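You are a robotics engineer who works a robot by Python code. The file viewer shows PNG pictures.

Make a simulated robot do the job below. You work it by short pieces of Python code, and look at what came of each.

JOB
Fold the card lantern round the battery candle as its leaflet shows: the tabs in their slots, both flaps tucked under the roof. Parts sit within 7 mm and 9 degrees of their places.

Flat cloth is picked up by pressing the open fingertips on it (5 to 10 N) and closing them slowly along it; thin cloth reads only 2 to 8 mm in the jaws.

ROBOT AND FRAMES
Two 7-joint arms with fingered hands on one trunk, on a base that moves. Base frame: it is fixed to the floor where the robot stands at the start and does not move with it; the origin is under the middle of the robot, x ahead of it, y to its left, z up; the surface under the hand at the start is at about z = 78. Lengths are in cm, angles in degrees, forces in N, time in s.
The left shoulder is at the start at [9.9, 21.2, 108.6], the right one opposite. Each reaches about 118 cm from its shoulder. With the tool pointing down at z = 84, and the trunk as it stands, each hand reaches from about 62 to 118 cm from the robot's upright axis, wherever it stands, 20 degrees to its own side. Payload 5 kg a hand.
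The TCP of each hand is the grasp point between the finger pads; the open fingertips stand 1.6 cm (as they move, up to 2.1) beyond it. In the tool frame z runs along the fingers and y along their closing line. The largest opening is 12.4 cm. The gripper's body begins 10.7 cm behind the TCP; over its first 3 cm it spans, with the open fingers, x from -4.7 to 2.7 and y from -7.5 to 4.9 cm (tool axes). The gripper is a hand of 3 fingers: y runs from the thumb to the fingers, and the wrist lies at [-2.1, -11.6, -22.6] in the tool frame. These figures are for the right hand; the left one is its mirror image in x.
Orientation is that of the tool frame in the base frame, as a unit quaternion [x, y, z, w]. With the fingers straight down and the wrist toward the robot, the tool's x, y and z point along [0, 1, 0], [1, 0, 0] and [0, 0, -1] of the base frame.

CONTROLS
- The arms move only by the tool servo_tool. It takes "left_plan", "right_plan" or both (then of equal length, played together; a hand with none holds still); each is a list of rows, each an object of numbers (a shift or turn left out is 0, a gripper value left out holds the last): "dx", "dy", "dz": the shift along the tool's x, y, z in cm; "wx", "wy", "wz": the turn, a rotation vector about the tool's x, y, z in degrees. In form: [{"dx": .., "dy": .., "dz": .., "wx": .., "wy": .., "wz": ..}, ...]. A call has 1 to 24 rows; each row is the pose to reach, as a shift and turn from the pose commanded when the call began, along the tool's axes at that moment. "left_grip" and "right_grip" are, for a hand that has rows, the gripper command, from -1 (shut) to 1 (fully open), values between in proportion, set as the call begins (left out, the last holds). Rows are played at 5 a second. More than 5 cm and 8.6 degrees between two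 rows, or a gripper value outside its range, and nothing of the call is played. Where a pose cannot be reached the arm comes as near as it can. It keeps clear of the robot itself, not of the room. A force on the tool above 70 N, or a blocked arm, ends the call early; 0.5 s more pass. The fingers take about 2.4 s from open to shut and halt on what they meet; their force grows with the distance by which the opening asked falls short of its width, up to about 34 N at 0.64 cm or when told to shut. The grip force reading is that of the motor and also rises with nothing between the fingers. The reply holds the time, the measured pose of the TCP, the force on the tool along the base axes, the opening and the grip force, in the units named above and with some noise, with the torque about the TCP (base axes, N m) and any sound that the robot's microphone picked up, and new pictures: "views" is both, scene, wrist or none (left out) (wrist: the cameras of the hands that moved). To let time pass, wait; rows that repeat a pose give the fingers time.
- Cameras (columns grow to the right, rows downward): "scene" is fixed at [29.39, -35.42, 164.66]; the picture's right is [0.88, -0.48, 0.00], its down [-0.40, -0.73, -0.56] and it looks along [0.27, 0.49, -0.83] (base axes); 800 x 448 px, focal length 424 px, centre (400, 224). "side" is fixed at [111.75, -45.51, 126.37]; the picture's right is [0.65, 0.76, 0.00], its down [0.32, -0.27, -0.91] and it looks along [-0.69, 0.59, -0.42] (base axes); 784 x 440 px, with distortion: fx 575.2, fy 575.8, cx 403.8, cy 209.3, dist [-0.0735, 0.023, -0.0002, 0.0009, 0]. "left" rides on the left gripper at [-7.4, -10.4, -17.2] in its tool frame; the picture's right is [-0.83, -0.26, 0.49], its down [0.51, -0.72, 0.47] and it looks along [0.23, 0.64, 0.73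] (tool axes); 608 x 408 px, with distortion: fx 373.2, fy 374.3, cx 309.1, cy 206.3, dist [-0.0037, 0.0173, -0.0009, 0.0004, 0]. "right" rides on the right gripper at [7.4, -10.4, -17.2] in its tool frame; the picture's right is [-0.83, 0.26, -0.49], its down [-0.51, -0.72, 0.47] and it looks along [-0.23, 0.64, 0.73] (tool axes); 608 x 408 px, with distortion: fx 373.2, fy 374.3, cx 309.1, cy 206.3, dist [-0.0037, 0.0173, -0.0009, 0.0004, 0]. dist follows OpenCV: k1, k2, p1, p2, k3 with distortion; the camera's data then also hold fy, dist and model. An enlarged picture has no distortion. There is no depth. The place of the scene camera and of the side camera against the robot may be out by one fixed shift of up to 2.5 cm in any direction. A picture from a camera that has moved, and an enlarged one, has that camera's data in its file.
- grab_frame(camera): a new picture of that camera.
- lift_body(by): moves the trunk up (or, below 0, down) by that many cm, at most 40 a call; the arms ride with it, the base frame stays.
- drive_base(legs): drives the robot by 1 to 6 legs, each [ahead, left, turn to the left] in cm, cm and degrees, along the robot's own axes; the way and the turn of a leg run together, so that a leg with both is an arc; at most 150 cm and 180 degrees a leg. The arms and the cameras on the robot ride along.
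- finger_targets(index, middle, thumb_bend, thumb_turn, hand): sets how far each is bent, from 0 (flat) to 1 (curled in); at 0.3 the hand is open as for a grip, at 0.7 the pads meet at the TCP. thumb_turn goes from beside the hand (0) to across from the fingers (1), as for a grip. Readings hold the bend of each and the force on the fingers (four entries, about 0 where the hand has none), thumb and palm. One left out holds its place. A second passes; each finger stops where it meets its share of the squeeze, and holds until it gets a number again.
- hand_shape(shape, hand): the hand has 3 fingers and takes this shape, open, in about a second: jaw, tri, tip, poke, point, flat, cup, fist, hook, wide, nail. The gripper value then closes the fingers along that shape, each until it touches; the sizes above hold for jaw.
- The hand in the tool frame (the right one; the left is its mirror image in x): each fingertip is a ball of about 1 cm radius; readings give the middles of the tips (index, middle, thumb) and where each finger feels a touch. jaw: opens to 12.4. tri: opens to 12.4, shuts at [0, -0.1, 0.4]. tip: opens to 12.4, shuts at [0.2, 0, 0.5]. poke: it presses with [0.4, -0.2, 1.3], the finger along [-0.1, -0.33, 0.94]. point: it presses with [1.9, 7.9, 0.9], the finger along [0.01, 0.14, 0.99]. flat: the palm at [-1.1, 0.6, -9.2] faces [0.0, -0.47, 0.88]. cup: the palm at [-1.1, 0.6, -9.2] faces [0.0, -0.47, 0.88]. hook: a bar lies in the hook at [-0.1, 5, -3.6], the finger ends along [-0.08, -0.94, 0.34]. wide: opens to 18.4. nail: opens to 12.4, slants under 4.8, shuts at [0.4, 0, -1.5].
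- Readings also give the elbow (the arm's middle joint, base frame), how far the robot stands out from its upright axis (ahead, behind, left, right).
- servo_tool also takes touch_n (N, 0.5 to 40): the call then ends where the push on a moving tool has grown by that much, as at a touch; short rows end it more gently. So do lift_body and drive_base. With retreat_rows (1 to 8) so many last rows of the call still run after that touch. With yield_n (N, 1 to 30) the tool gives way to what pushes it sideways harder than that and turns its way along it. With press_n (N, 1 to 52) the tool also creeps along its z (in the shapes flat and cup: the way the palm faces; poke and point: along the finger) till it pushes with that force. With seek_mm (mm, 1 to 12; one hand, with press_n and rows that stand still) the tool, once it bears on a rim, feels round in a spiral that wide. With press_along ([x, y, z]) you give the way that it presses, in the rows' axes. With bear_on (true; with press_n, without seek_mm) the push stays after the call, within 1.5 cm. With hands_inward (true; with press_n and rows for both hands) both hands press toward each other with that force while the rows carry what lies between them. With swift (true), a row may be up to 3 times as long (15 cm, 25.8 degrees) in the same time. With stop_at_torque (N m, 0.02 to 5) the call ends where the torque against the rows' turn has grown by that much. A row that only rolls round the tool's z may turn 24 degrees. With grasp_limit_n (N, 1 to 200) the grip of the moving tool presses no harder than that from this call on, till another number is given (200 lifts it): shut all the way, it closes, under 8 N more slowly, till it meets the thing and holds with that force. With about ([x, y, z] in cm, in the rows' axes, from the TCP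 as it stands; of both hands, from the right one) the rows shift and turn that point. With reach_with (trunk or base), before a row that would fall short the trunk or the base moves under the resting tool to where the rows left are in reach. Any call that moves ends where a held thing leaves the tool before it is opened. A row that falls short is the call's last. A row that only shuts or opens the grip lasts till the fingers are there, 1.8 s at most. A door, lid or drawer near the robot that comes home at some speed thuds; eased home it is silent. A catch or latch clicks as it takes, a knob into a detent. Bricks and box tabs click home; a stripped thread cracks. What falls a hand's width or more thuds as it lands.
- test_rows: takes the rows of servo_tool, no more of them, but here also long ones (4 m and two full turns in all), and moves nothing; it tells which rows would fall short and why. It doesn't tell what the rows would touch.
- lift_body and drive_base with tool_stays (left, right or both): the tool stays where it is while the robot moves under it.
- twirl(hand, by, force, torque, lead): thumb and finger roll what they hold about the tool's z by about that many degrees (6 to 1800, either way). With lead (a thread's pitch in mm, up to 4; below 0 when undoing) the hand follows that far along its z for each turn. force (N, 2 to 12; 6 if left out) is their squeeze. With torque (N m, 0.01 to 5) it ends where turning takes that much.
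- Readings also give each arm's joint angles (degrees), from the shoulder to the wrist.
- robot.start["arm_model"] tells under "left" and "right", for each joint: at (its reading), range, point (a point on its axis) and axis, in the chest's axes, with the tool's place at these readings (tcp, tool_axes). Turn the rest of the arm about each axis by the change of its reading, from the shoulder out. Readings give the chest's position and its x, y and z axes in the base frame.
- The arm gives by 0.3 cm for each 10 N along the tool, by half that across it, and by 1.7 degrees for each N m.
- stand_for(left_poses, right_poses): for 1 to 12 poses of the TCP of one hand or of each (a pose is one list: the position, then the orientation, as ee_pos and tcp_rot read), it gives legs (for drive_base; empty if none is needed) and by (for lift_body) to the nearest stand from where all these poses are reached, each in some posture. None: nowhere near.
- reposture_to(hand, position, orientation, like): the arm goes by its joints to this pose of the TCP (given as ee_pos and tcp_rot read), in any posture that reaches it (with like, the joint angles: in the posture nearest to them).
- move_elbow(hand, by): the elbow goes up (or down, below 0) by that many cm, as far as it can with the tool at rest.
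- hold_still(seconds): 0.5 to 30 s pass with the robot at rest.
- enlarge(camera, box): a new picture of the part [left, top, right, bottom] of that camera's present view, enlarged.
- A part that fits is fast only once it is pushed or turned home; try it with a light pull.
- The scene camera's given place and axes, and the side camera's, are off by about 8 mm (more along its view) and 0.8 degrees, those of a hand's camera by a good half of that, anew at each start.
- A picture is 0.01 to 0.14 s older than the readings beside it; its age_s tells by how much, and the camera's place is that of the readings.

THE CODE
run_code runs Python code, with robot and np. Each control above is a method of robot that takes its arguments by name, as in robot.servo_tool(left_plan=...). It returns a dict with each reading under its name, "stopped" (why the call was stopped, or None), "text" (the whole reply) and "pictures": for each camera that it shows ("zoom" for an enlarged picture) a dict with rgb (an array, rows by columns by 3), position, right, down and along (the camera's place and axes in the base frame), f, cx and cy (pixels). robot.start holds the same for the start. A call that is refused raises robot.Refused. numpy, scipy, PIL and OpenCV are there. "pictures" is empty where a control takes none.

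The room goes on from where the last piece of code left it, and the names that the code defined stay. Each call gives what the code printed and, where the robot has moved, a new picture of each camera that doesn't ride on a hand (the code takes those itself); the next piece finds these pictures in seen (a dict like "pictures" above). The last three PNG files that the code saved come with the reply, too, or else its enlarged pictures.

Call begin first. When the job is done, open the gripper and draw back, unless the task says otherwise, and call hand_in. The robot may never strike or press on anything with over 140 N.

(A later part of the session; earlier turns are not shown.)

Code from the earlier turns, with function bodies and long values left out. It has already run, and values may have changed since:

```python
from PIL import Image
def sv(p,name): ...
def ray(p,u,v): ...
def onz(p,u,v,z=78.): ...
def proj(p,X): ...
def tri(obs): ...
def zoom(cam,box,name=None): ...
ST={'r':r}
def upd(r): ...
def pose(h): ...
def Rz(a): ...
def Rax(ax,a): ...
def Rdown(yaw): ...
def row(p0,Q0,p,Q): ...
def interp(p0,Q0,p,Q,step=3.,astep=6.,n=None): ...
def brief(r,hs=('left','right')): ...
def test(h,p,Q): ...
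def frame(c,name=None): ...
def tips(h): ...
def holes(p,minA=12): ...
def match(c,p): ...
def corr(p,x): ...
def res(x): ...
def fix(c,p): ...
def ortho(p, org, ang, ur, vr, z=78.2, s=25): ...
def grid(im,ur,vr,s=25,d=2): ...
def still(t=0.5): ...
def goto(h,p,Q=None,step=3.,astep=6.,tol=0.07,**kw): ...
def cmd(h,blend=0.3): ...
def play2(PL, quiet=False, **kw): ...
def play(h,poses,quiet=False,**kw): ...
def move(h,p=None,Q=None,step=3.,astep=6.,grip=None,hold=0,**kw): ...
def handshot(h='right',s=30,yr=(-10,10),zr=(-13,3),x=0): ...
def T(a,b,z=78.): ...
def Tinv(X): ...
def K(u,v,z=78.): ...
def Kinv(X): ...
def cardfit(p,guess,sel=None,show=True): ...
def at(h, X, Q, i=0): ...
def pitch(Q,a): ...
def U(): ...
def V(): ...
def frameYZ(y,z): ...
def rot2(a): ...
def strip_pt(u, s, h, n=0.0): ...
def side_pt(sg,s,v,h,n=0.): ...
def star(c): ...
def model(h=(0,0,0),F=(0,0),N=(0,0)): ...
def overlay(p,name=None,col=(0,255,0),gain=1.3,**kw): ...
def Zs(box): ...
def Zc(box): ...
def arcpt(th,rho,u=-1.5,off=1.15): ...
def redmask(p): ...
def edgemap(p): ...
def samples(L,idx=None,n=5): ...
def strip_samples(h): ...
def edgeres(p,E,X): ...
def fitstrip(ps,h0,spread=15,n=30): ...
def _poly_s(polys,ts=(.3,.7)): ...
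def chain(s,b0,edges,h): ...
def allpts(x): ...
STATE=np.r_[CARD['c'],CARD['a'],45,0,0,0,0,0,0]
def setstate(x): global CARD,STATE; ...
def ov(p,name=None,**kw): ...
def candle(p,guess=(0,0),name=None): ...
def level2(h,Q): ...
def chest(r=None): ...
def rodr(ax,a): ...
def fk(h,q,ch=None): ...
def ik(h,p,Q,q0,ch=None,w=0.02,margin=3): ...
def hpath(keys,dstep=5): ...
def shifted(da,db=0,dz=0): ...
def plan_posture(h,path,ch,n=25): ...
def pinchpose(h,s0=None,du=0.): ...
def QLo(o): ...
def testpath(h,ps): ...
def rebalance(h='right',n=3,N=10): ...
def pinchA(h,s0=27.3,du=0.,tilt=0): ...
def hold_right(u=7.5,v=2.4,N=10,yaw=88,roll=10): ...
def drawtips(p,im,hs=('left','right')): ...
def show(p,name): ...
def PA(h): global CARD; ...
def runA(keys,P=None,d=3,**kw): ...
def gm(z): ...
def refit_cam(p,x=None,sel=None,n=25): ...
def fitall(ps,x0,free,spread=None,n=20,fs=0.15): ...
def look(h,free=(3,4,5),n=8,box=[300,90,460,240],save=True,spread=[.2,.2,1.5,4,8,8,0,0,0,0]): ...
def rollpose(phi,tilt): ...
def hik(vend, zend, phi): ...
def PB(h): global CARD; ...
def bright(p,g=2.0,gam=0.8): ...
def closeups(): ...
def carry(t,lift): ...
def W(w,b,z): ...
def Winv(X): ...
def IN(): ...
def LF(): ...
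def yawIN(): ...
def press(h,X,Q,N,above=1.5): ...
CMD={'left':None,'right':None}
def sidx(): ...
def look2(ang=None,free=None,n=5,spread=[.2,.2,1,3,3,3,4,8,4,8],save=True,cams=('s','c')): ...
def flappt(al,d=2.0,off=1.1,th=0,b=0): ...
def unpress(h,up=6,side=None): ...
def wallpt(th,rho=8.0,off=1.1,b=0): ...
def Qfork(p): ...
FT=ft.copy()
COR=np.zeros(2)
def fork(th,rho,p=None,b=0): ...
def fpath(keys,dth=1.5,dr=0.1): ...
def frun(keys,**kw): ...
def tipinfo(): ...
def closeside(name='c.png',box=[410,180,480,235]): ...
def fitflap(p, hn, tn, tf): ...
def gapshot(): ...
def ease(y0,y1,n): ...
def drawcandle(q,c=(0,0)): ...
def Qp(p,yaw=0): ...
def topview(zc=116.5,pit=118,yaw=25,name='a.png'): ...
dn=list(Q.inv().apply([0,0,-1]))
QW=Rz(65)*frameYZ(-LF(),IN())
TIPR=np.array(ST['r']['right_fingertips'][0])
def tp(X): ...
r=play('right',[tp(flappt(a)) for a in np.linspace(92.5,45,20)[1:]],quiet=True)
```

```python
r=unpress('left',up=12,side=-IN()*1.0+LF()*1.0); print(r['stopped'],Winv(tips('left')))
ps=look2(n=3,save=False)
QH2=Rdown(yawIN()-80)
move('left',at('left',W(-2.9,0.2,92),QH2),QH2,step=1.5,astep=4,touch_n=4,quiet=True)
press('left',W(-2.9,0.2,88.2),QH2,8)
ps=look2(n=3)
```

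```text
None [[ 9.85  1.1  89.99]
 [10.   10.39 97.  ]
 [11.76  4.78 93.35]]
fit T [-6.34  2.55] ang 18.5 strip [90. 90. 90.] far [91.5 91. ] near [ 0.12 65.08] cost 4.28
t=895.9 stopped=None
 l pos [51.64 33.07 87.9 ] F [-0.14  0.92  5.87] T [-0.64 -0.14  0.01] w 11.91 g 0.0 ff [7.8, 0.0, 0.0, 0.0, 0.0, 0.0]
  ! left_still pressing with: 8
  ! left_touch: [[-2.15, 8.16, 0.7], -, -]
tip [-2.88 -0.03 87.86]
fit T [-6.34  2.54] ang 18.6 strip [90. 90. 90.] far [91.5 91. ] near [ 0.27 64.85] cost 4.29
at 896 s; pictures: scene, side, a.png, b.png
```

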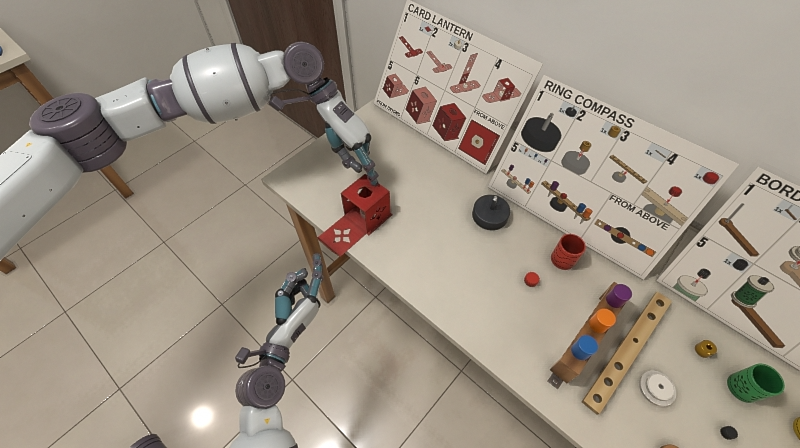

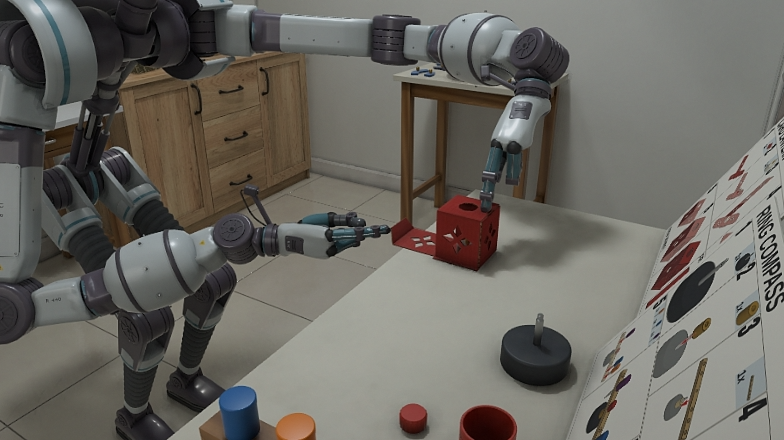

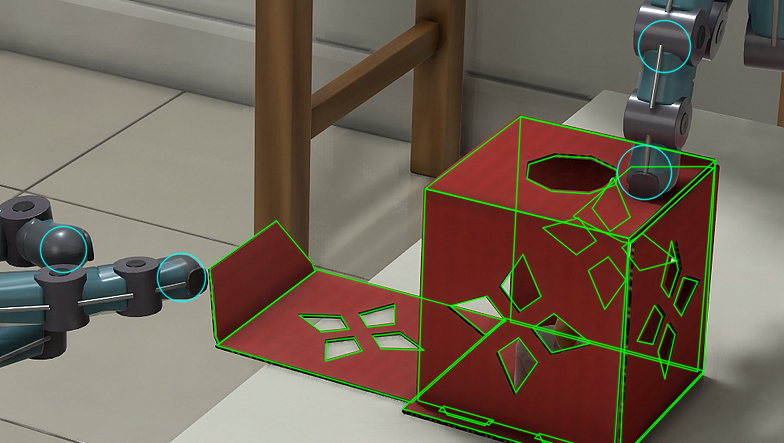

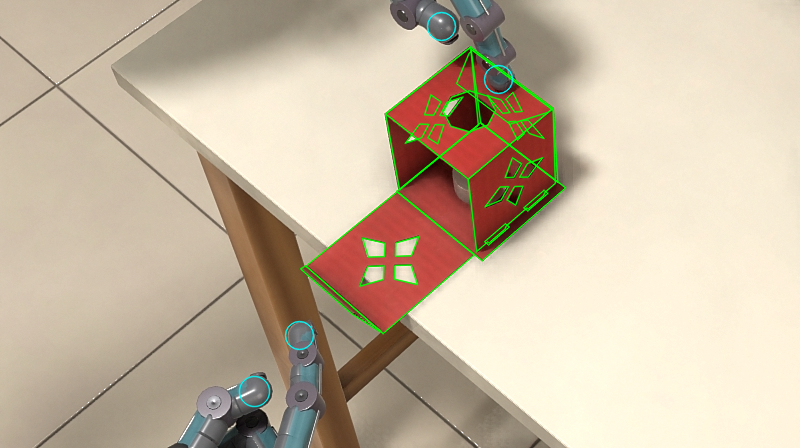

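```python
QW=Rz(65)*frameYZ(-LF(),IN())
pr=frame('right'); print(Winv(pr['position']),proj(pr,K(0,0,80)))
pl=frame('left'); print(Winv(pl['position']),proj(pl,K(0,0,80)))
Image.fromarray(np.hstack([bright(pr,1.6),bright(pl,1.6)])).save('a.png')
q=Zc([345,195,385,230]); q['rgb']=bright(q,1.7); Image.fromarray(drawcandle(q,(0.3,0))).save('b.png')
q=Zs([438,222,482,256]); q['rgb']=bright(q,2.5); Image.fromarray(drawcandle(q,(0.3,0))).save('c.png')
```

```text
[40.66 -8.52 84.2 ] [[308.62 108.79]]
[  5.66  16.92 105.05] [[378.19 212.12]]
at 896 s; pictures: a.png, b.png, c.png
```

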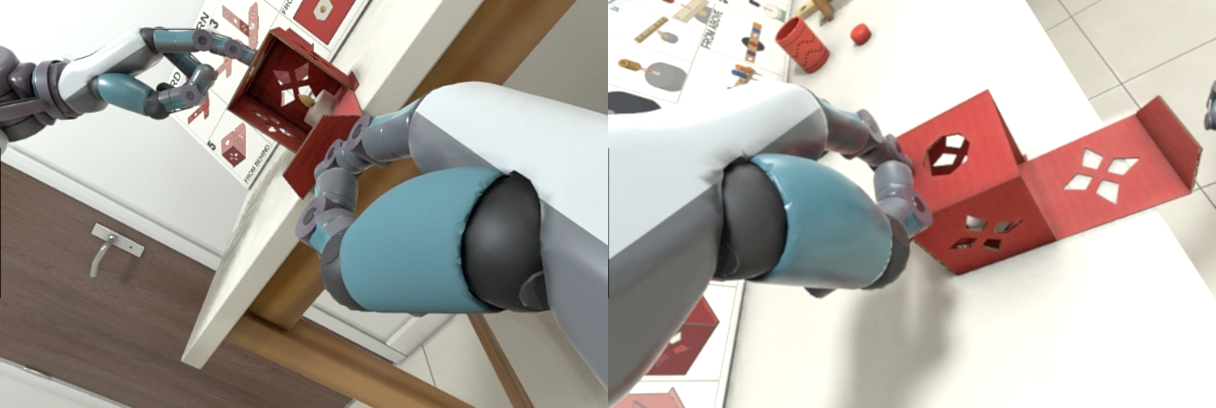

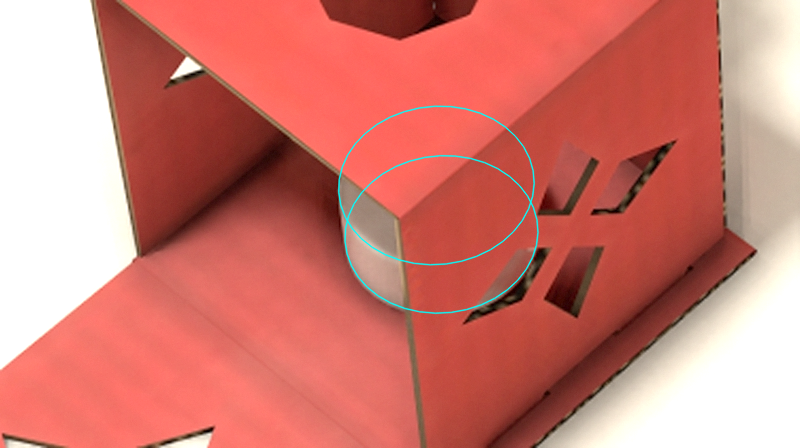

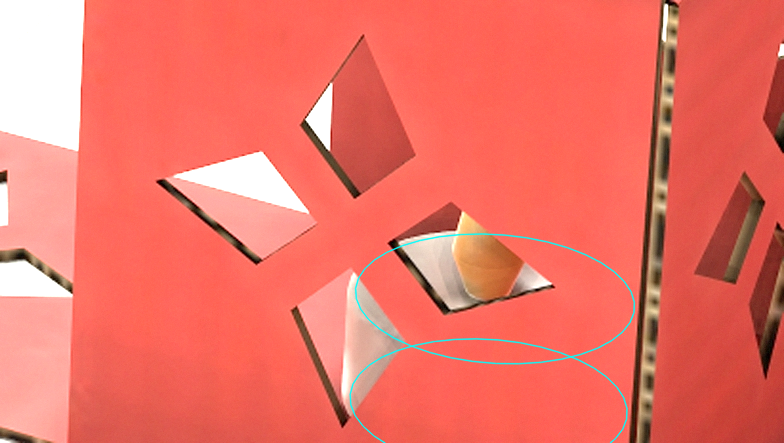

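```python
TIPR=np.array(ST['r']['right_fingertips'][0])
r=move('right',*tp(W(17,0,76.2)),step=0.6,touch_n=3,quiet=True); print(r['stopped'])
r=move('right',*tp(W(12.7,0,76.3)),step=0.4,touch_n=3,hold=2,quiet=True); print(r['stopped'],Winv(tips('right'))[0],r['right_finger forces'])
def rh(th): return np.interp(th,[0,20,80],[8.35,8.1,8.0])
if not r['stopped']:
    r=play('right',[tp(wallpt(t,rh(t))) for t in np.linspace(-3,45,22)]+[tp(wallpt(45,rh(45)))]*2); print(Winv(tips('right'))[0],Winv(wallpt(45,rh(45))))
ps=look2(ang=(46,65),n=5)
```

```text
None
None [12.7   0.03 76.41] [0.1, 0.0, 0.1, 0.0, 0.0, 0.0]
t=906.0 stopped=None
 r pos [33.17 21.83 81.4 ] F [-0.3   0.1  -0.07] T [-0.02  0.02 -0.03] w 11.90 g 0.0 ff [0.4, 0.0, 0.1, 0.1, 0.1, 0.1]
  ! left_still pressing with: 8
  ! left_touch: [[-2.06, 7.85, 0.77], -, -]
  ! right_touch: [[2.49, 8.21, 0.9], -, -]
[10.94  0.06 83.2 ] [10.78 -0.   83.02]
fit T [-6.35  2.53] ang 18.6 strip [90. 90. 90.] far [91.5 91. ] near [46.06 66.36] cost 4.78
at 906 s; pictures: scene, side, a.png, b.png
```

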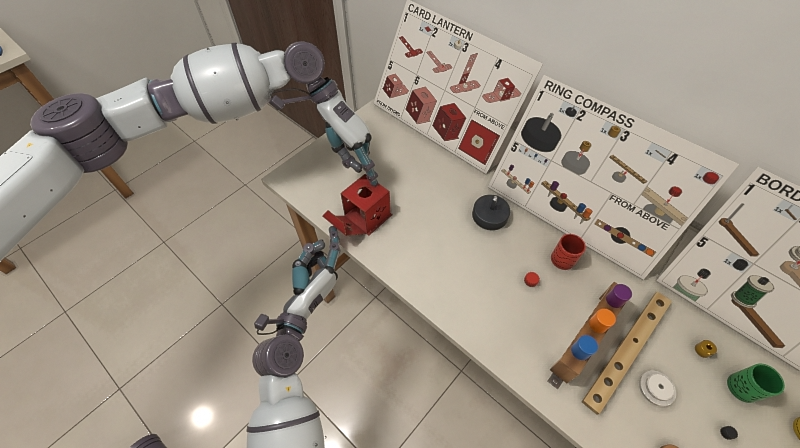

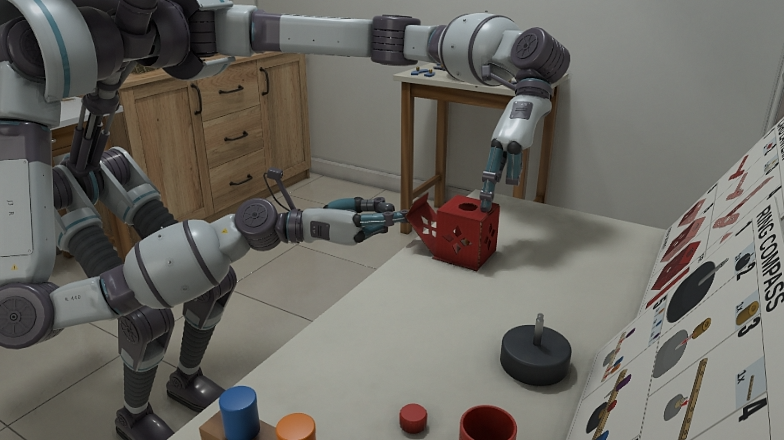

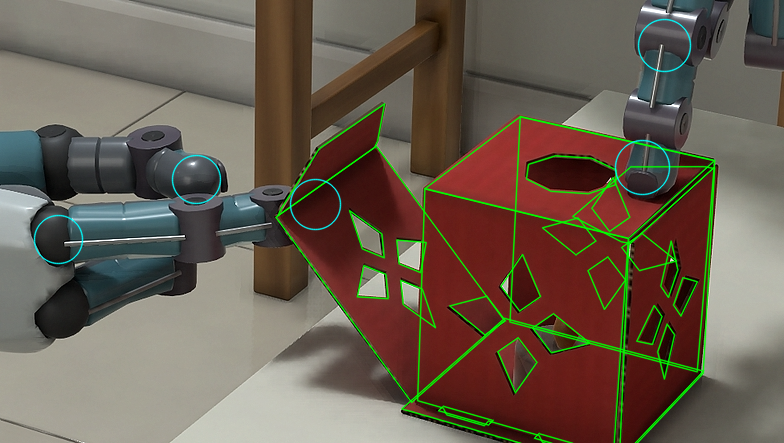

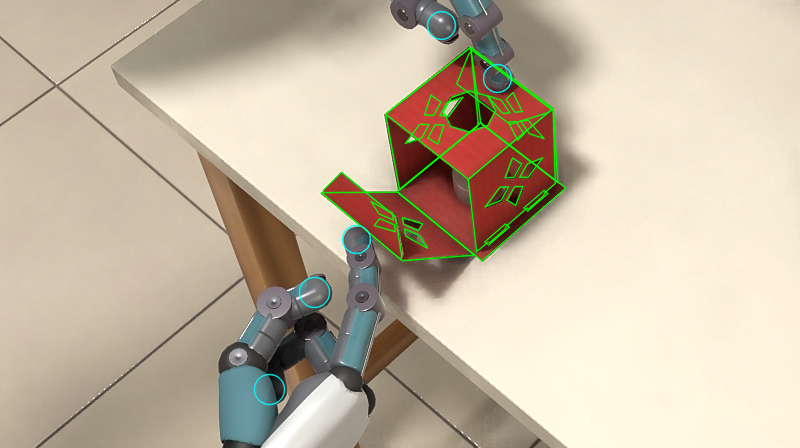

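```python
r=play('right',[tp(wallpt(t,rh(t))) for t in np.linspace(45,80,18)[1:]]+[tp(wallpt(80,8))]*3); print(Winv(tips('right'))[0],Winv(wallpt(80,8)))
ps=look2(ang=(82,65),n=4,save=False); show(ps[0],'c.png')
r=play('right',[tp(wallpt(t,8)) for t in np.linspace(80,36,22)[1:]]+[tp(wallpt(36,8))]*2,quiet=True)
ps=look2(ang=(49,65),n=4)
```

```text
t=910.5 stopped=None
 r pos [36.77 23.03 84.31] F [-0.3   0.04 -0.08] T [-0.03 -0.01 -0.02] w 0.00 g 0.0 ff [0.3, 0.0, 0.0, 0.0, 0.1, 0.0]
  ! left_still pressing with: 8
  ! left_touch: [[-2.0, 8.02, 0.73], -, -]
[ 6.98 -0.01 86.09] [ 6.77  0.   85.79]
fit T [-6.3   2.53] ang 19.0 strip [90. 90. 90.] far [91.5 91. ] near [81.18 68.63] cost 5.30
fit T [-6.36  2.54] ang 18.8 strip [90. 90. 90.] far [91.5 91. ] near [51.22 66.34] cost 4.86
at 915 s; pictures: scene, side, c.png, a.png, b.png
```

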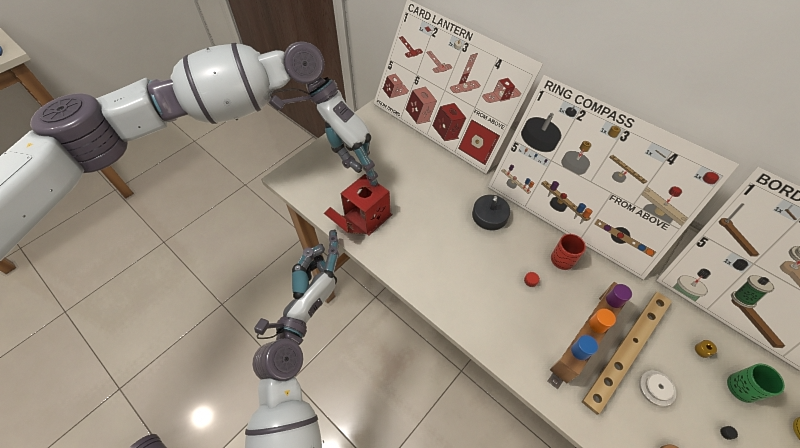

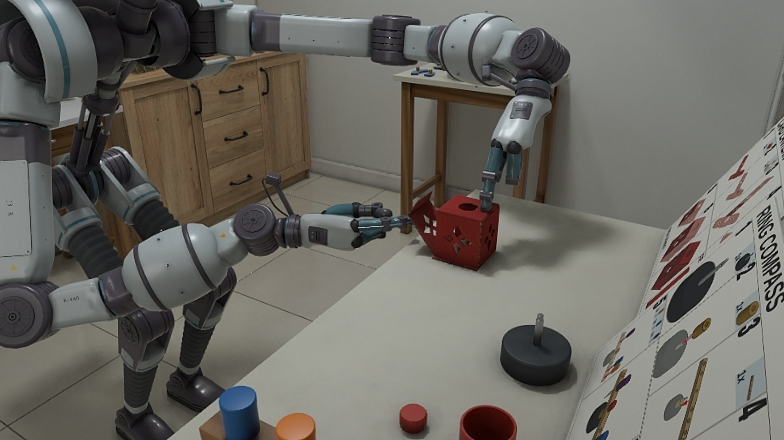

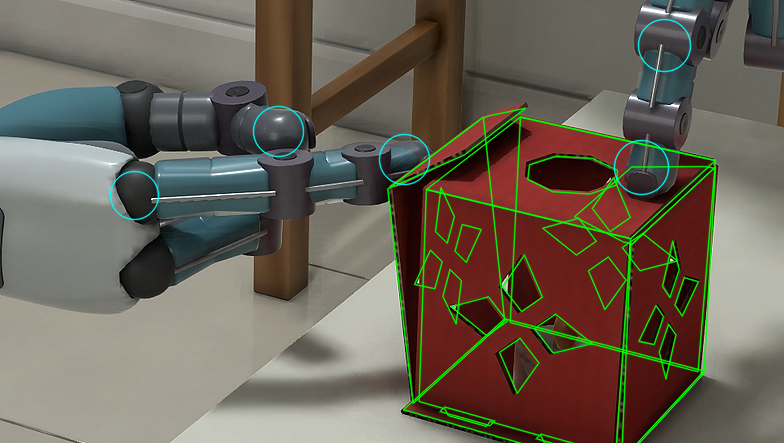

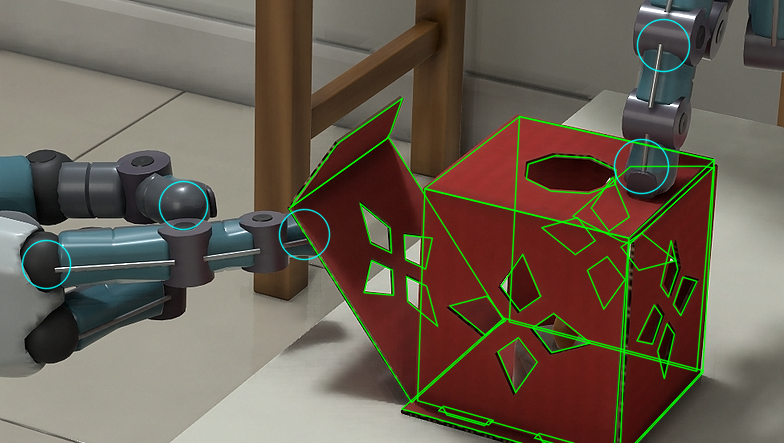

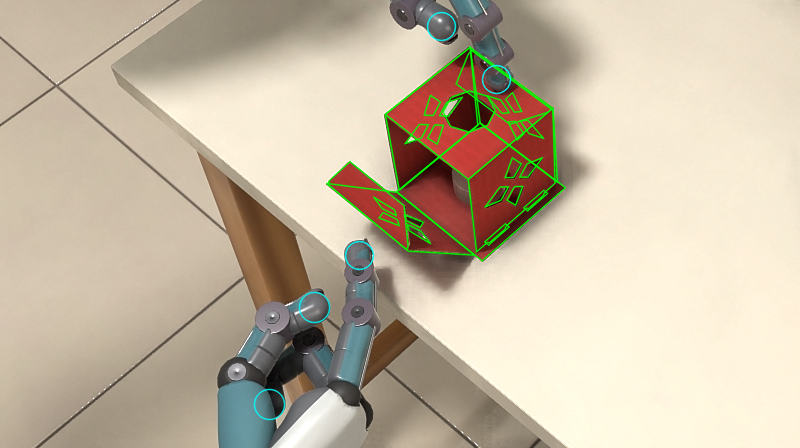

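```python
r=move('right',*tp(W(17,-1,83.5)),step=0.8,touch_n=3,quiet=True); print(r['stopped'])
r=move('right',*tp(W(21,-2,89)),step=1.5,quiet=True)
upd(robot.hand_shape(shape='tip',hand='right')); CMD['right']=None; still(0.5)
r=move('right',hold=10,grip=-0.76,grasp_limit_n=200,quiet=True); print(r['right_fingertips'],FT)
r=move('right',W(18,0,88),Qfork(14),step=1.5,astep=5,touch_n=4,hold=2); print(r['right_fingertips'],r['right_joint angles'],COR)
keys=[(36,8.1),(60,8.1),(60,7.35),(60,6.85),(69,6.85),(69.5,6.77),(75.8,6.77),(75.9,7.3),(77,7.75),(85,7.85),(93,7.85)]
print(testpath('right',[fork(36,8.1)]+fpath(keys)))
print(Winv(fork(36,8.1)[0]),Winv(pose('right')[0]))
```

```text
None
[[0.18, 1.7, 0.51], [-1.33, -0.36, -5.62], [0.03, -1.81, 0.27]] [[ 0.35  1.68  0.5 ]
 [-1.31 -0.49 -5.54]
 [-0.02 -1.82  0.46]]
t=930.3 stopped=None
 r pos [33.84 18.59 88.03] F [0.11 0.01 0.  ] T [-0.02 -0.03 -0.03] w 1.56 g 0.1 ff [0.0, 0.0, 0.2, 0.0, 0.0, 0.0]
  ! left_still pressing with: 8
  ! left_touch: [[-2.06, 8.06, 0.71], -, -]
[[0.18, 1.7, 0.51], [-1.33, -0.36, -5.62], [0.03, -1.81, 0.27]] [63.3, 22.6, -64.7, 119.5, -71.4, -69.9, 78.0] [0. 0.]
every row is in reach
[12.27 -0.13 83.68] [18.1  -0.   88.03]
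at 930 s; pictures: scene, side
```

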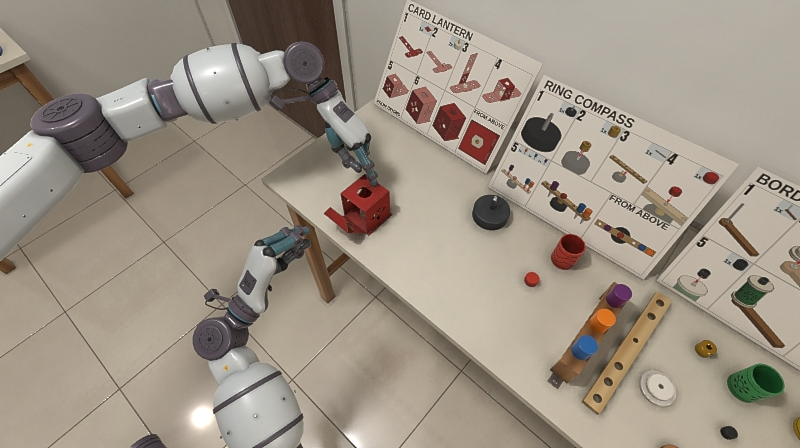

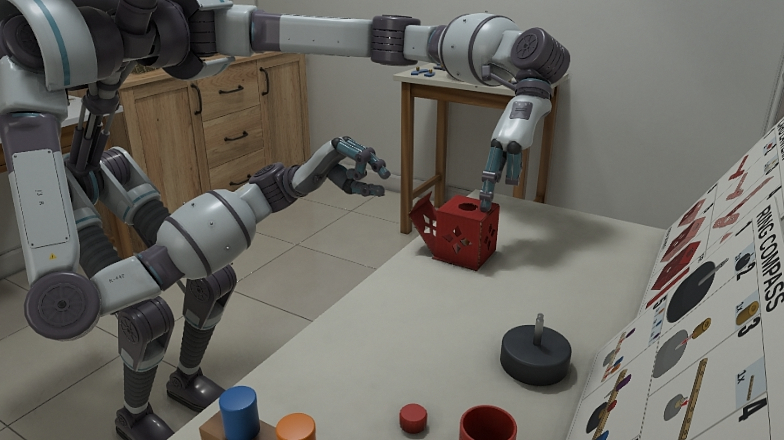

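```python
P,Q=fork(36,8.1)
r=move('right',P-IN()*2,Q,step=1,astep=4,touch_n=3,quiet=True); print(r['stopped'],r['right_joint angles'])
r=move('right',P,Q,step=0.5,touch_n=3,hold=2,quiet=True); print(r['stopped'],Winv(tips('right')))
frun([(36,8.1),(60,8.1)])
ps=look2(ang=(60,68),free=sidx(),n=5,save=False); show(ps[0],'a.png'); tipinfo()
BF=[400,175,475,245]
p=Zs(BF); Image.fromarray(bright(p,1.7)).save('c.png')
```

```text
None [66.6, 21.5, -70.4, 97.0, -103.0, -75.3, 108.0]
None [[12.31  0.26 85.53]
 [18.   -1.26 82.47]
 [11.95  0.09 82.03]]
F [-0.17, -0.04, -0.04] ff [0.1, 0.0, 0.1, 0.0, 0.1, 0.1] touch None L 8.5 [] None
tips [ 8.58  0.01 87.88  9.67 -0.15 84.54] want [ 8.42  0.22 87.95  9.3  -0.15 84.56]
fit T [-6.36  2.54] ang 18.8 strip [90. 90. 90.] far [91.5 91. ] near [60.02 65.77] cost 5.09
flap tip w 7.04 h 9.85 (roof edge 4.05, underside 8.9)
at 939 s; pictures: scene, side, a.png, c.png
```

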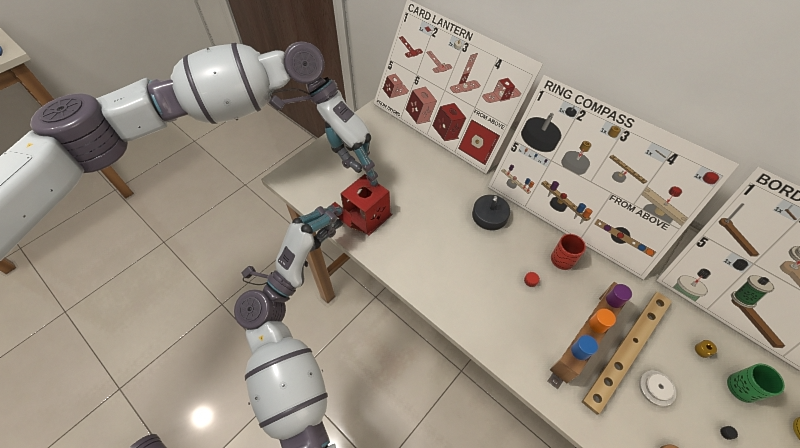

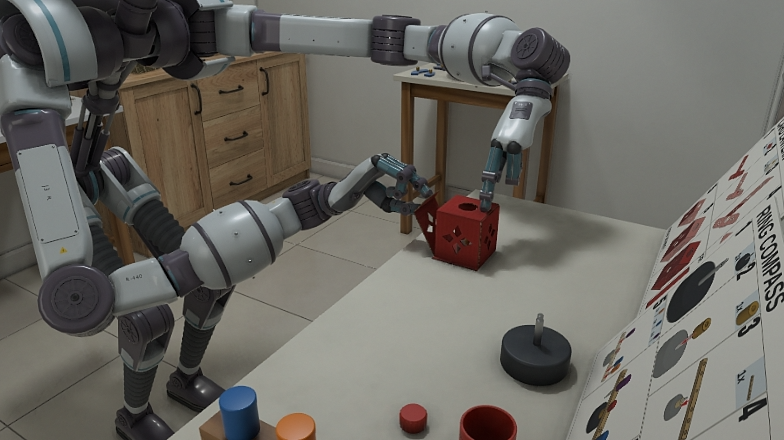

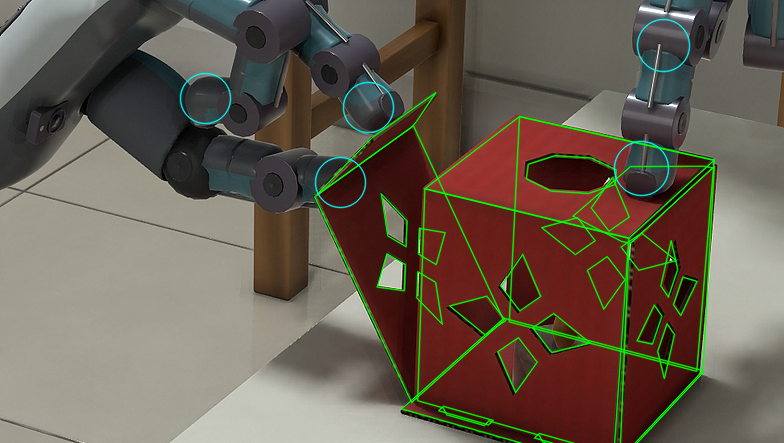

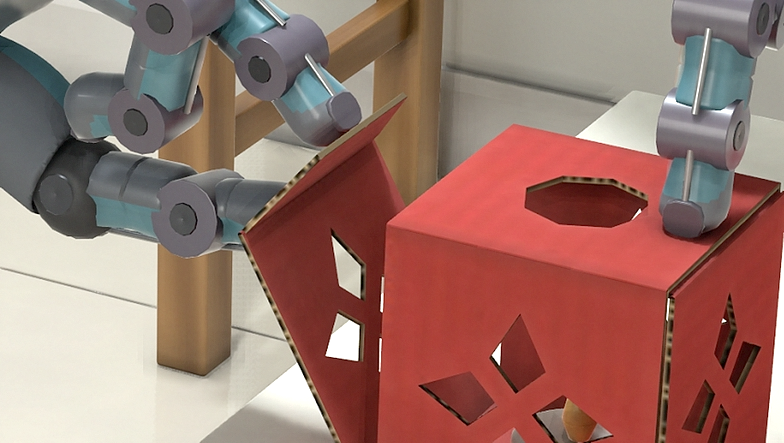

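```python
frun([(60,8.1),(60,7.35)])
frun([(60,7.35),(60,6.85)])
ps=look2(ang=(62,98),free=sidx(),n=6,save=False); tipinfo()
p=Zs(BF); Image.fromarray(bright(p,1.7)).save('b.png')
frun([(60,6.85),(69,6.85)])
ps=look2(ang=(71,100),free=sidx(),n=6,save=False); tipinfo(); show(ps[0],'a.png')
p=Zs(BF); Image.fromarray(bright(p,1.7)).save('c.png')
```

```text
F [-0.67, 0.21, 1.23] ff [0.9, 0.0, 0.1, 0.1, 0.5, 0.1] touch [[0.24, 1.02, 1.09], None, [-0.03, -1.04, 1.17]] L 7.9 [] None
tips [ 7.94  0.   87.22  9.03 -0.16 83.88] want [ 8.04  0.22 87.3   8.93 -0.15 83.92]
F [-0.86, 0.09, 1.71] ff [2.0, 0.0, 0.0, 0.0, 0.0, 0.1] touch [[0.18, 0.95, 0.91], None, None] L 7.8 [] None
tips [ 7.84  0.01 86.79  8.94 -0.26 83.34] want [ 7.79  0.22 86.87  8.68 -0.15 83.48]
fit T [-6.36  2.54] ang 18.8 strip [90. 90. 90.] far [91.5 91. ] near [ 59.54 107.81] cost 5.10
flap tip w 6.00 h 8.16 (roof edge 4.05, underside 8.9)
F [-0.27, -0.11, 0.37] ff [2.2, 0.0, 0.1, 0.1, 2.5, 0.1] touch [[0.31, 0.79, 0.86], None, [0.02, -1.05, 0.9]] L 7.9 [] None
tips [ 6.5   0.13 87.11  8.03 -0.11 84.37] want [ 6.38  0.22 87.31  7.78 -0.15 84.1 ]
fit T [-6.36  2.54] ang 18.8 strip [90. 90. 90.] far [91.5 91. ] near [ 67.81 112.05] cost 5.24
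flap tip w 4.80 h 8.11 (roof edge 4.05, underside 8.9)
at 946 s; pictures: scene, side, b.png, a.png, c.png
```

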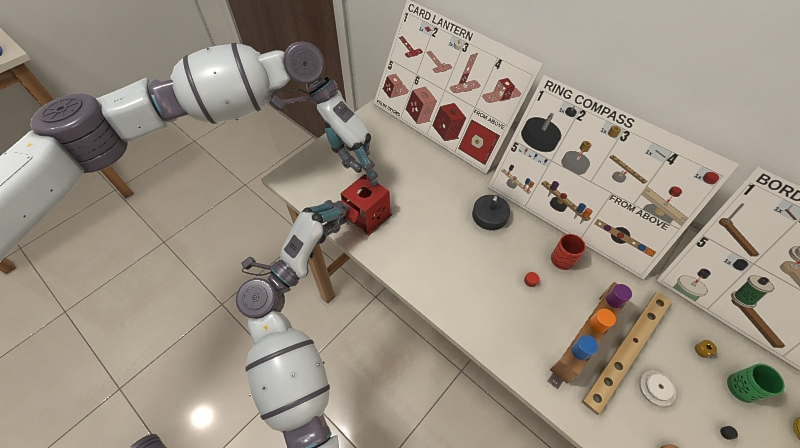

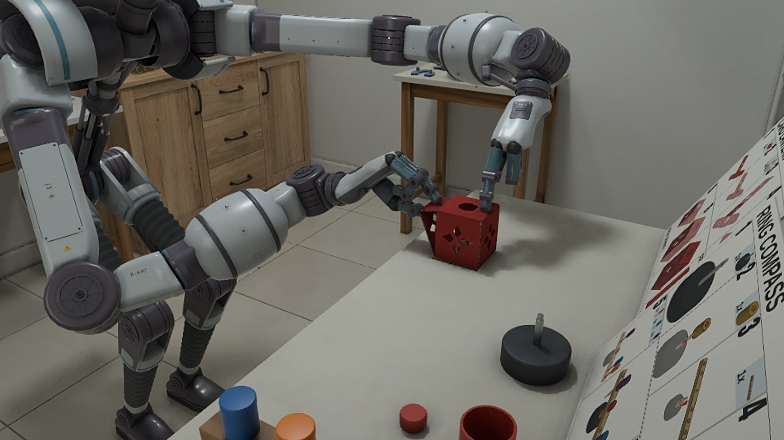

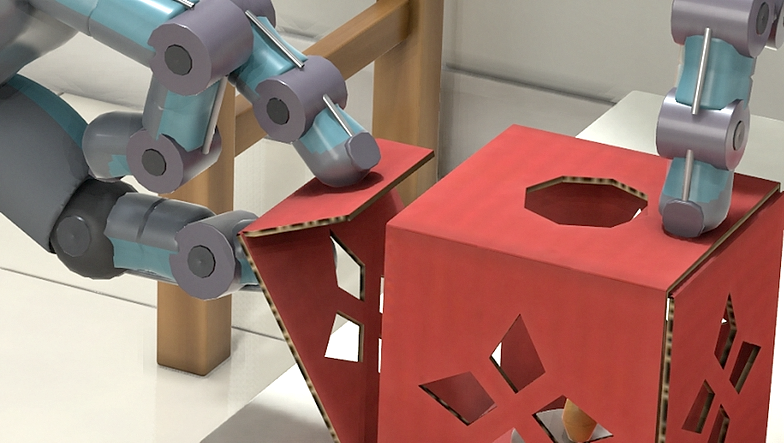

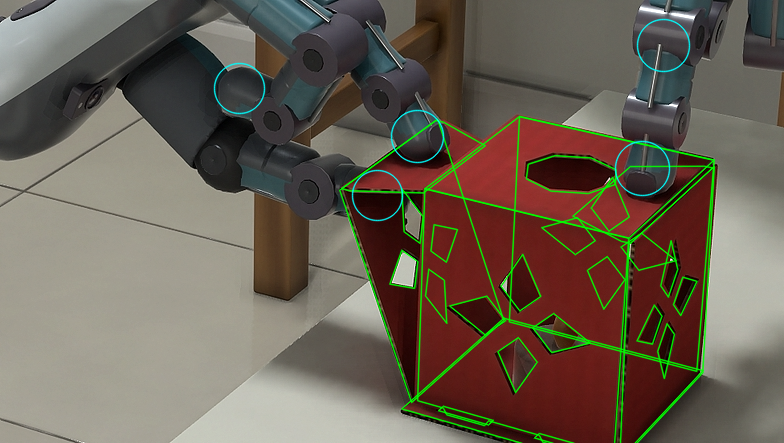

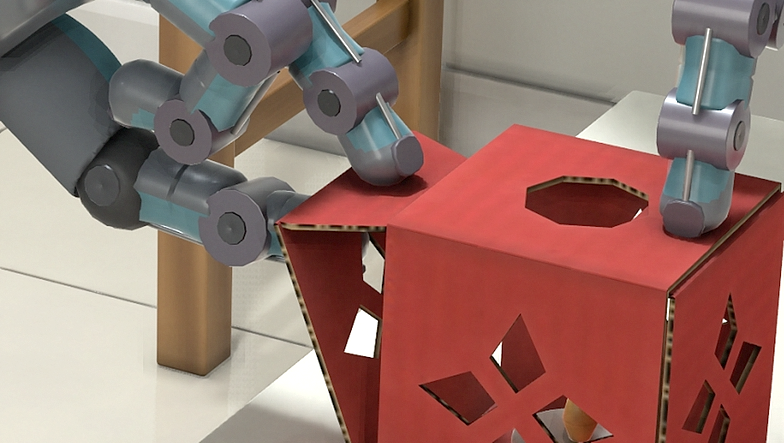

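```python
frun([(69,6.85),(72,6.92),(76.2,6.92)],dth=1.0)
ps=look2(ang=(75.5,106),free=sidx(),n=6,save=False); tipinfo(); show(ps[0],'a.png')
p=Zs(BF); Image.fromarray(bright(p,1.7)).save('c.png')
pl=frame('left'); c=proj(pl,W(4.8,0,86.8))[0]
Image.fromarray(bright(zoom('left',[int(c[0]-90),int(c[1]-60),int(c[0]+90),int(c[1]+60)]),1.5)).save('b.png')
```

```text
F [-2.4, -0.94, 1.03] ff [3.6, 0.0, 0.0, 0.1, 0.9, 0.0] touch [[0.51, 1.4, 1.38], None, [0.11, -1.07, 1.03]] L 7.3 [] None
tips [ 5.29  0.25 87.33  7.09  0.13 84.64] want [ 5.23  0.22 87.57  7.02 -0.15 84.56]
fit T [-6.36  2.54] ang 18.8 strip [90. 90. 90.] far [91.5 91. ] near [ 76.2  -42.37] cost 5.38
flap tip w 8.71 h 10.06 (roof edge 4.05, underside 8.9)
at 948 s; pictures: scene, side, a.png, c.png, b.png
```

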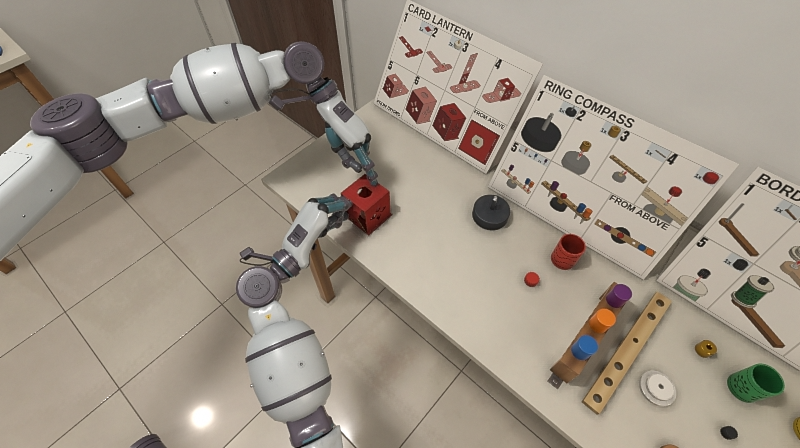

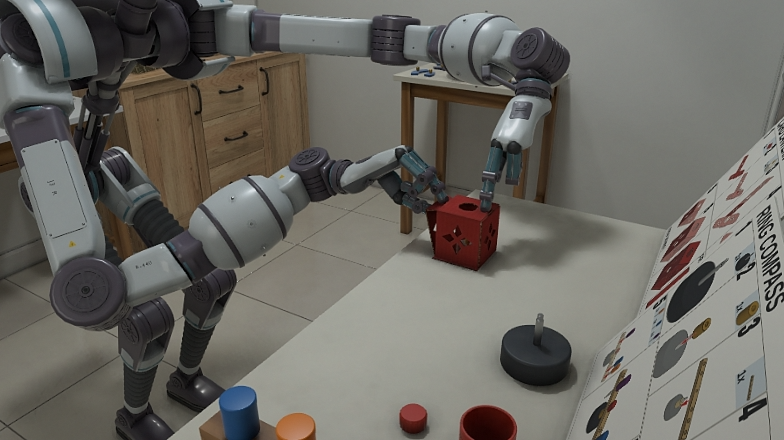

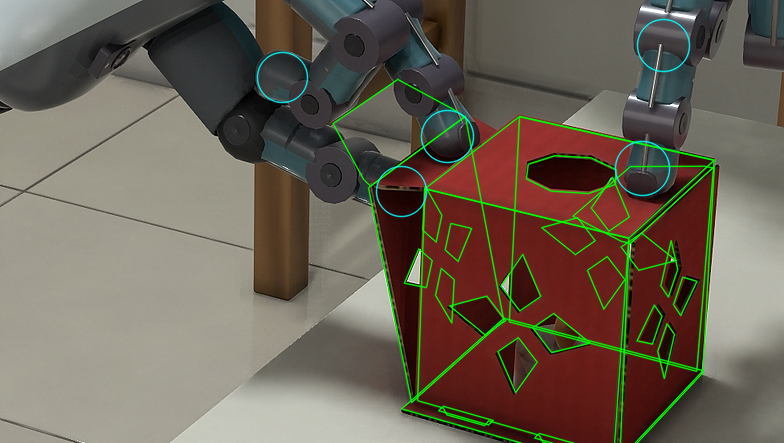

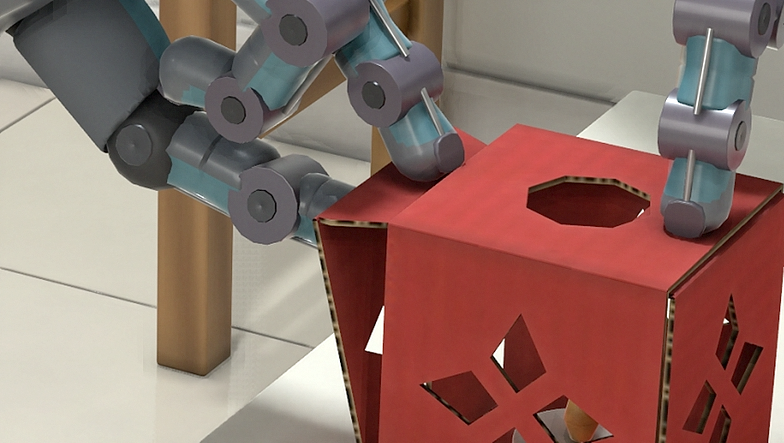

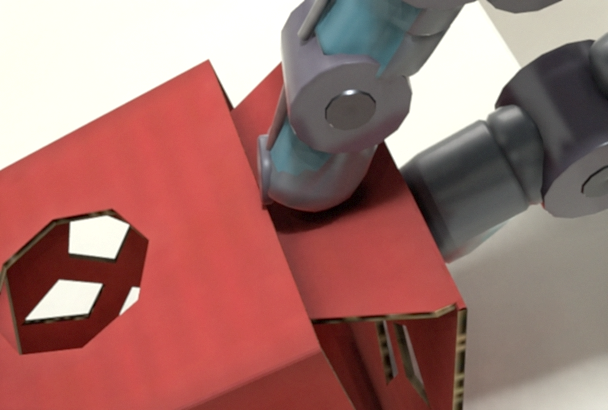

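```python
x=STATE.copy(); x[9]=104; setstate(x)
frun([(76.2,6.92),(75.7,7.0),(75.7,7.3),(76.8,7.75)],dr=0.07)
def leftz(name):
    c=proj(pl,W(4.8,0,86.8))[0]
    Image.fromarray(bright(zoom('left',[int(c[0]-90),int(c[1]-60),int(c[0]+90),int(c[1]+60)]),1.5)).save(name)
leftz('b.png'); p=Zs(BF); Image.fromarray(bright(p,1.7)).save('c.png')
```

```text
F None ff [0.0, 0.1, 0.1, 0.0, 0.0, 0.1] touch None L 7.7 [] stopped in row 10 (right hand): the held thing left the tool; the commanded pose is now the measured one
tips [ 5.3   0.06 87.94  7.27 -0.22 84.97] want [ 5.36  0.22 88.41  7.14 -0.15 85.39]
at 951 s; pictures: scene, side, b.png, c.png
```

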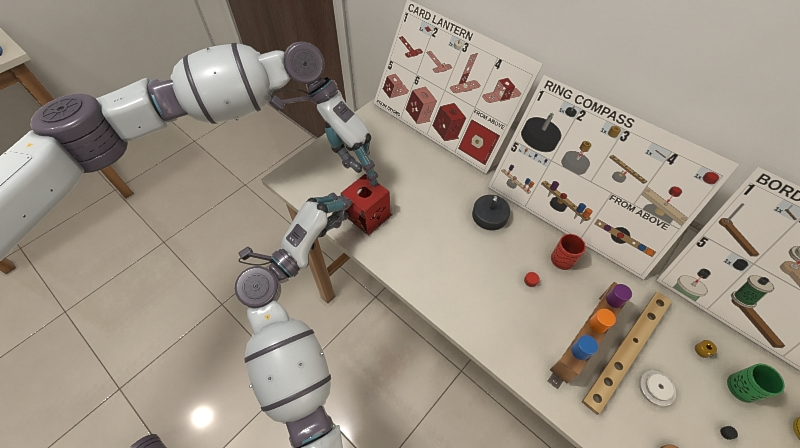

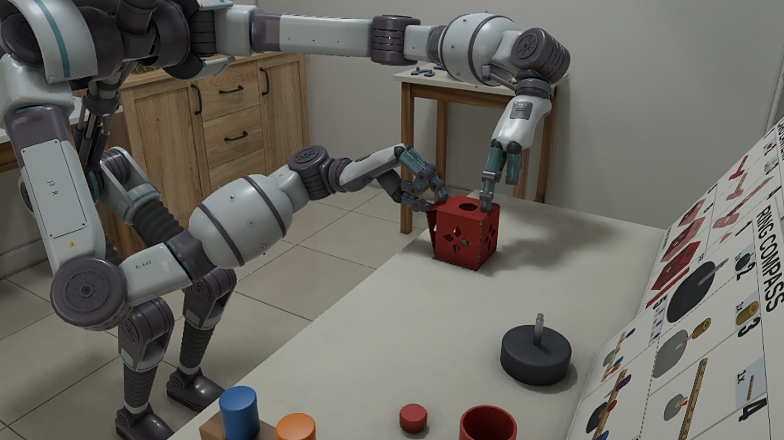

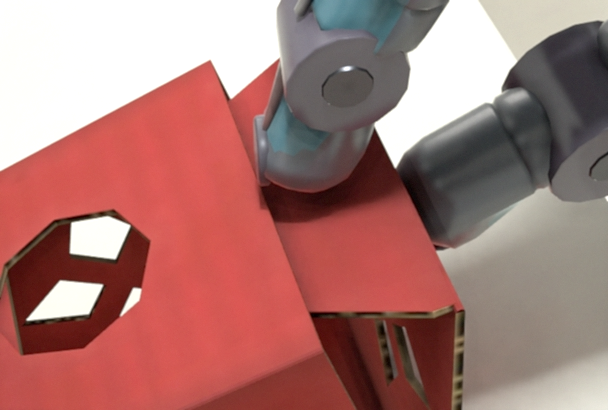

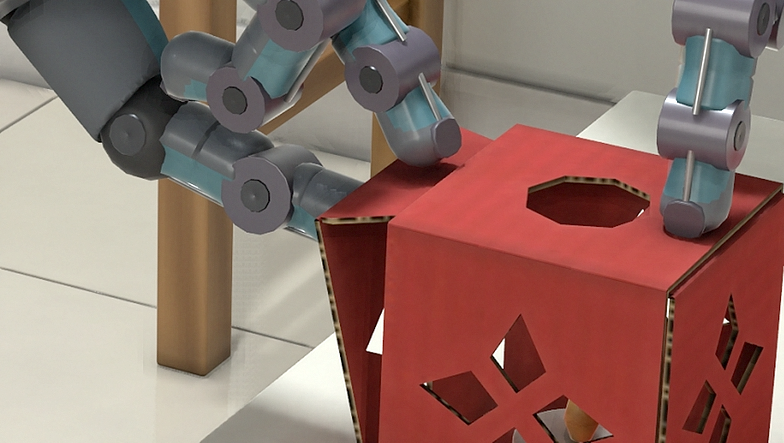

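```python
frun([(75.8,7.4),(76.8,7.8),(85,7.85)],dth=1.0)
dn=list(pose('left')[1].inv().apply([0,0,-1]))
r=move('left',hold=8,press_n=14,press_along=dn,bear_on=True)
leftz('b.png'); p=Zs(BF); Image.fromarray(bright(p,1.7)).save('c.png')
```

```text
F [-0.46, -0.3, -0.1] ff [0.0, 0.0, 0.0, 0.0, 0.0, 0.1] touch None L 8.2 [] None
tips [ 4.1   0.14 88.89  6.14 -0.01 86.06] want [ 4.3   0.22 88.84  6.08 -0.15 85.82]
t=956.3 stopped=None
 l pos [51.65 33.2  87.66] F [-0.02  1.65 12.53] T [-1.13 -0.29  0.01] w 11.91 g 0.1 ff [13.8, 0.1, 0.1, 0.0, 0.0, 0.0]
  ! left_still pressing with: 14
  ! left_touch: [[-2.18, 8.21, 0.72], -, -]
at 956 s; pictures: scene, side, b.png, c.png
```

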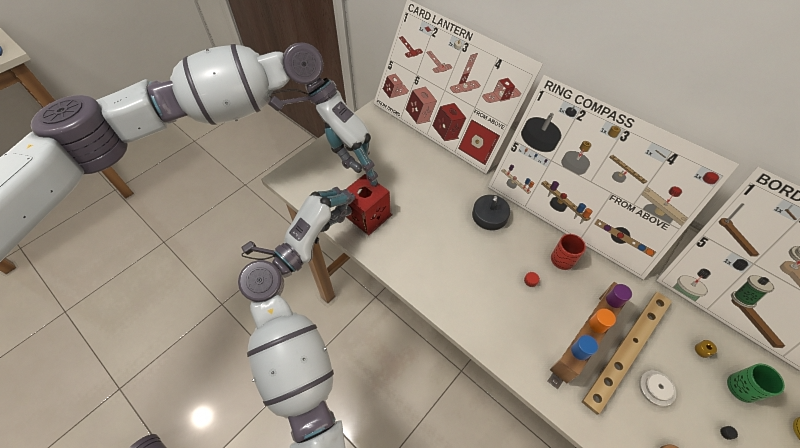

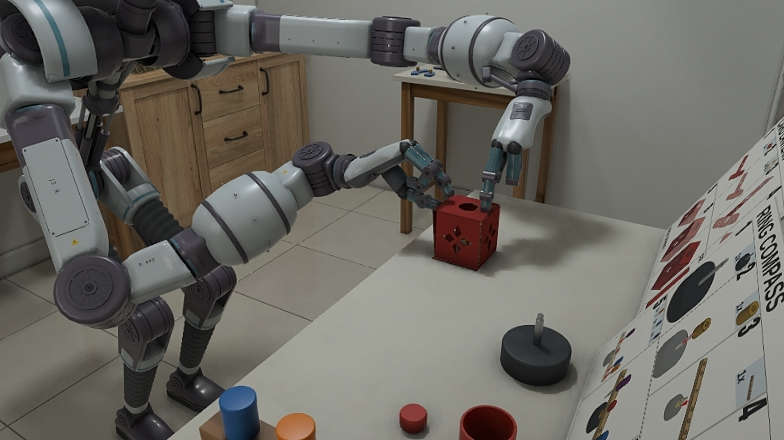

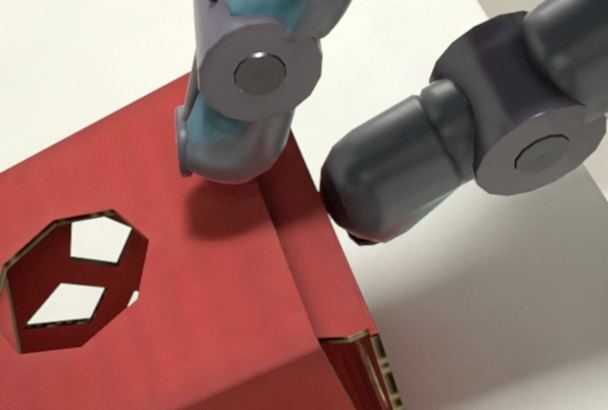

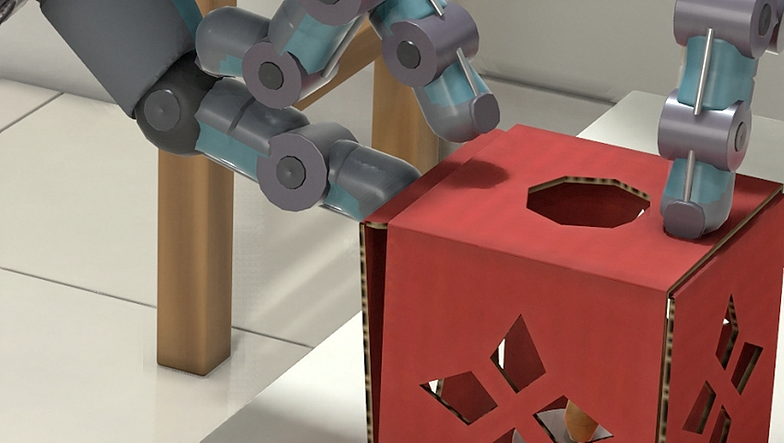

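```python
g0=gapshot()
p,Q=cmd('right')
r=move('right',p+IN()*1.3,Q,step=0.08,touch_n=3,quiet=True); print(r['stopped'],Winv(tips('right'))[2])
gs=[gapshot()]
for N in (6,8,9.5):
    r=move('right',hold=8,press_n=N,press_along=list(pose('right')[1].inv().apply(IN())),bear_on=True,quiet=True)
    print(N,r.get('right_mean force'),r['right_finger forces'],Winv(tips('right'))[2],'L',Winv(tips('left'))[0],r.get('left_mean force'),[l for l in r['text'].split('\n') if 'heard' in l or 'sound' in l])
    gs.append(gapshot())
    if Winv(tips('right'))[2][0]<5.0: break
Image.fromarray(np.hstack(gs)).save('a.png'); closeside('c.png');
```

```text
stopped in row 11 (right hand): the force on the tool changed by as much as was asked; the commanded pose now lies on the row's line, as far along as the tool got [ 5.52 -0.08 85.92]
6 [-3.04, -1.2, 0.35] [0.0, 0.1, 0.1, 0.1, 3.7, 0.1] [ 5.31 -0.09 85.92] L [-2.91  0.11 87.88] [1.43, 1.13, 13.52] []
8 [-6.82, -2.67, 1.53] [0.0, 0.0, 0.0, 0.0, 8.2, 0.1] [ 5.1  -0.05 86.  ] L [-2.99  0.11 88.07] [3.36, 1.22, 13.1] []
9.5 [-7.99, -2.46, 1.68] [0.0, 0.0, 0.1, 0.1, 7.8, 0.0] [ 4.91  0.03 85.93] L [-3.05  0.1  88.01] [4.36, 1.56, 13.11] []
at 966 s; pictures: scene, side, a.png, c.png
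```

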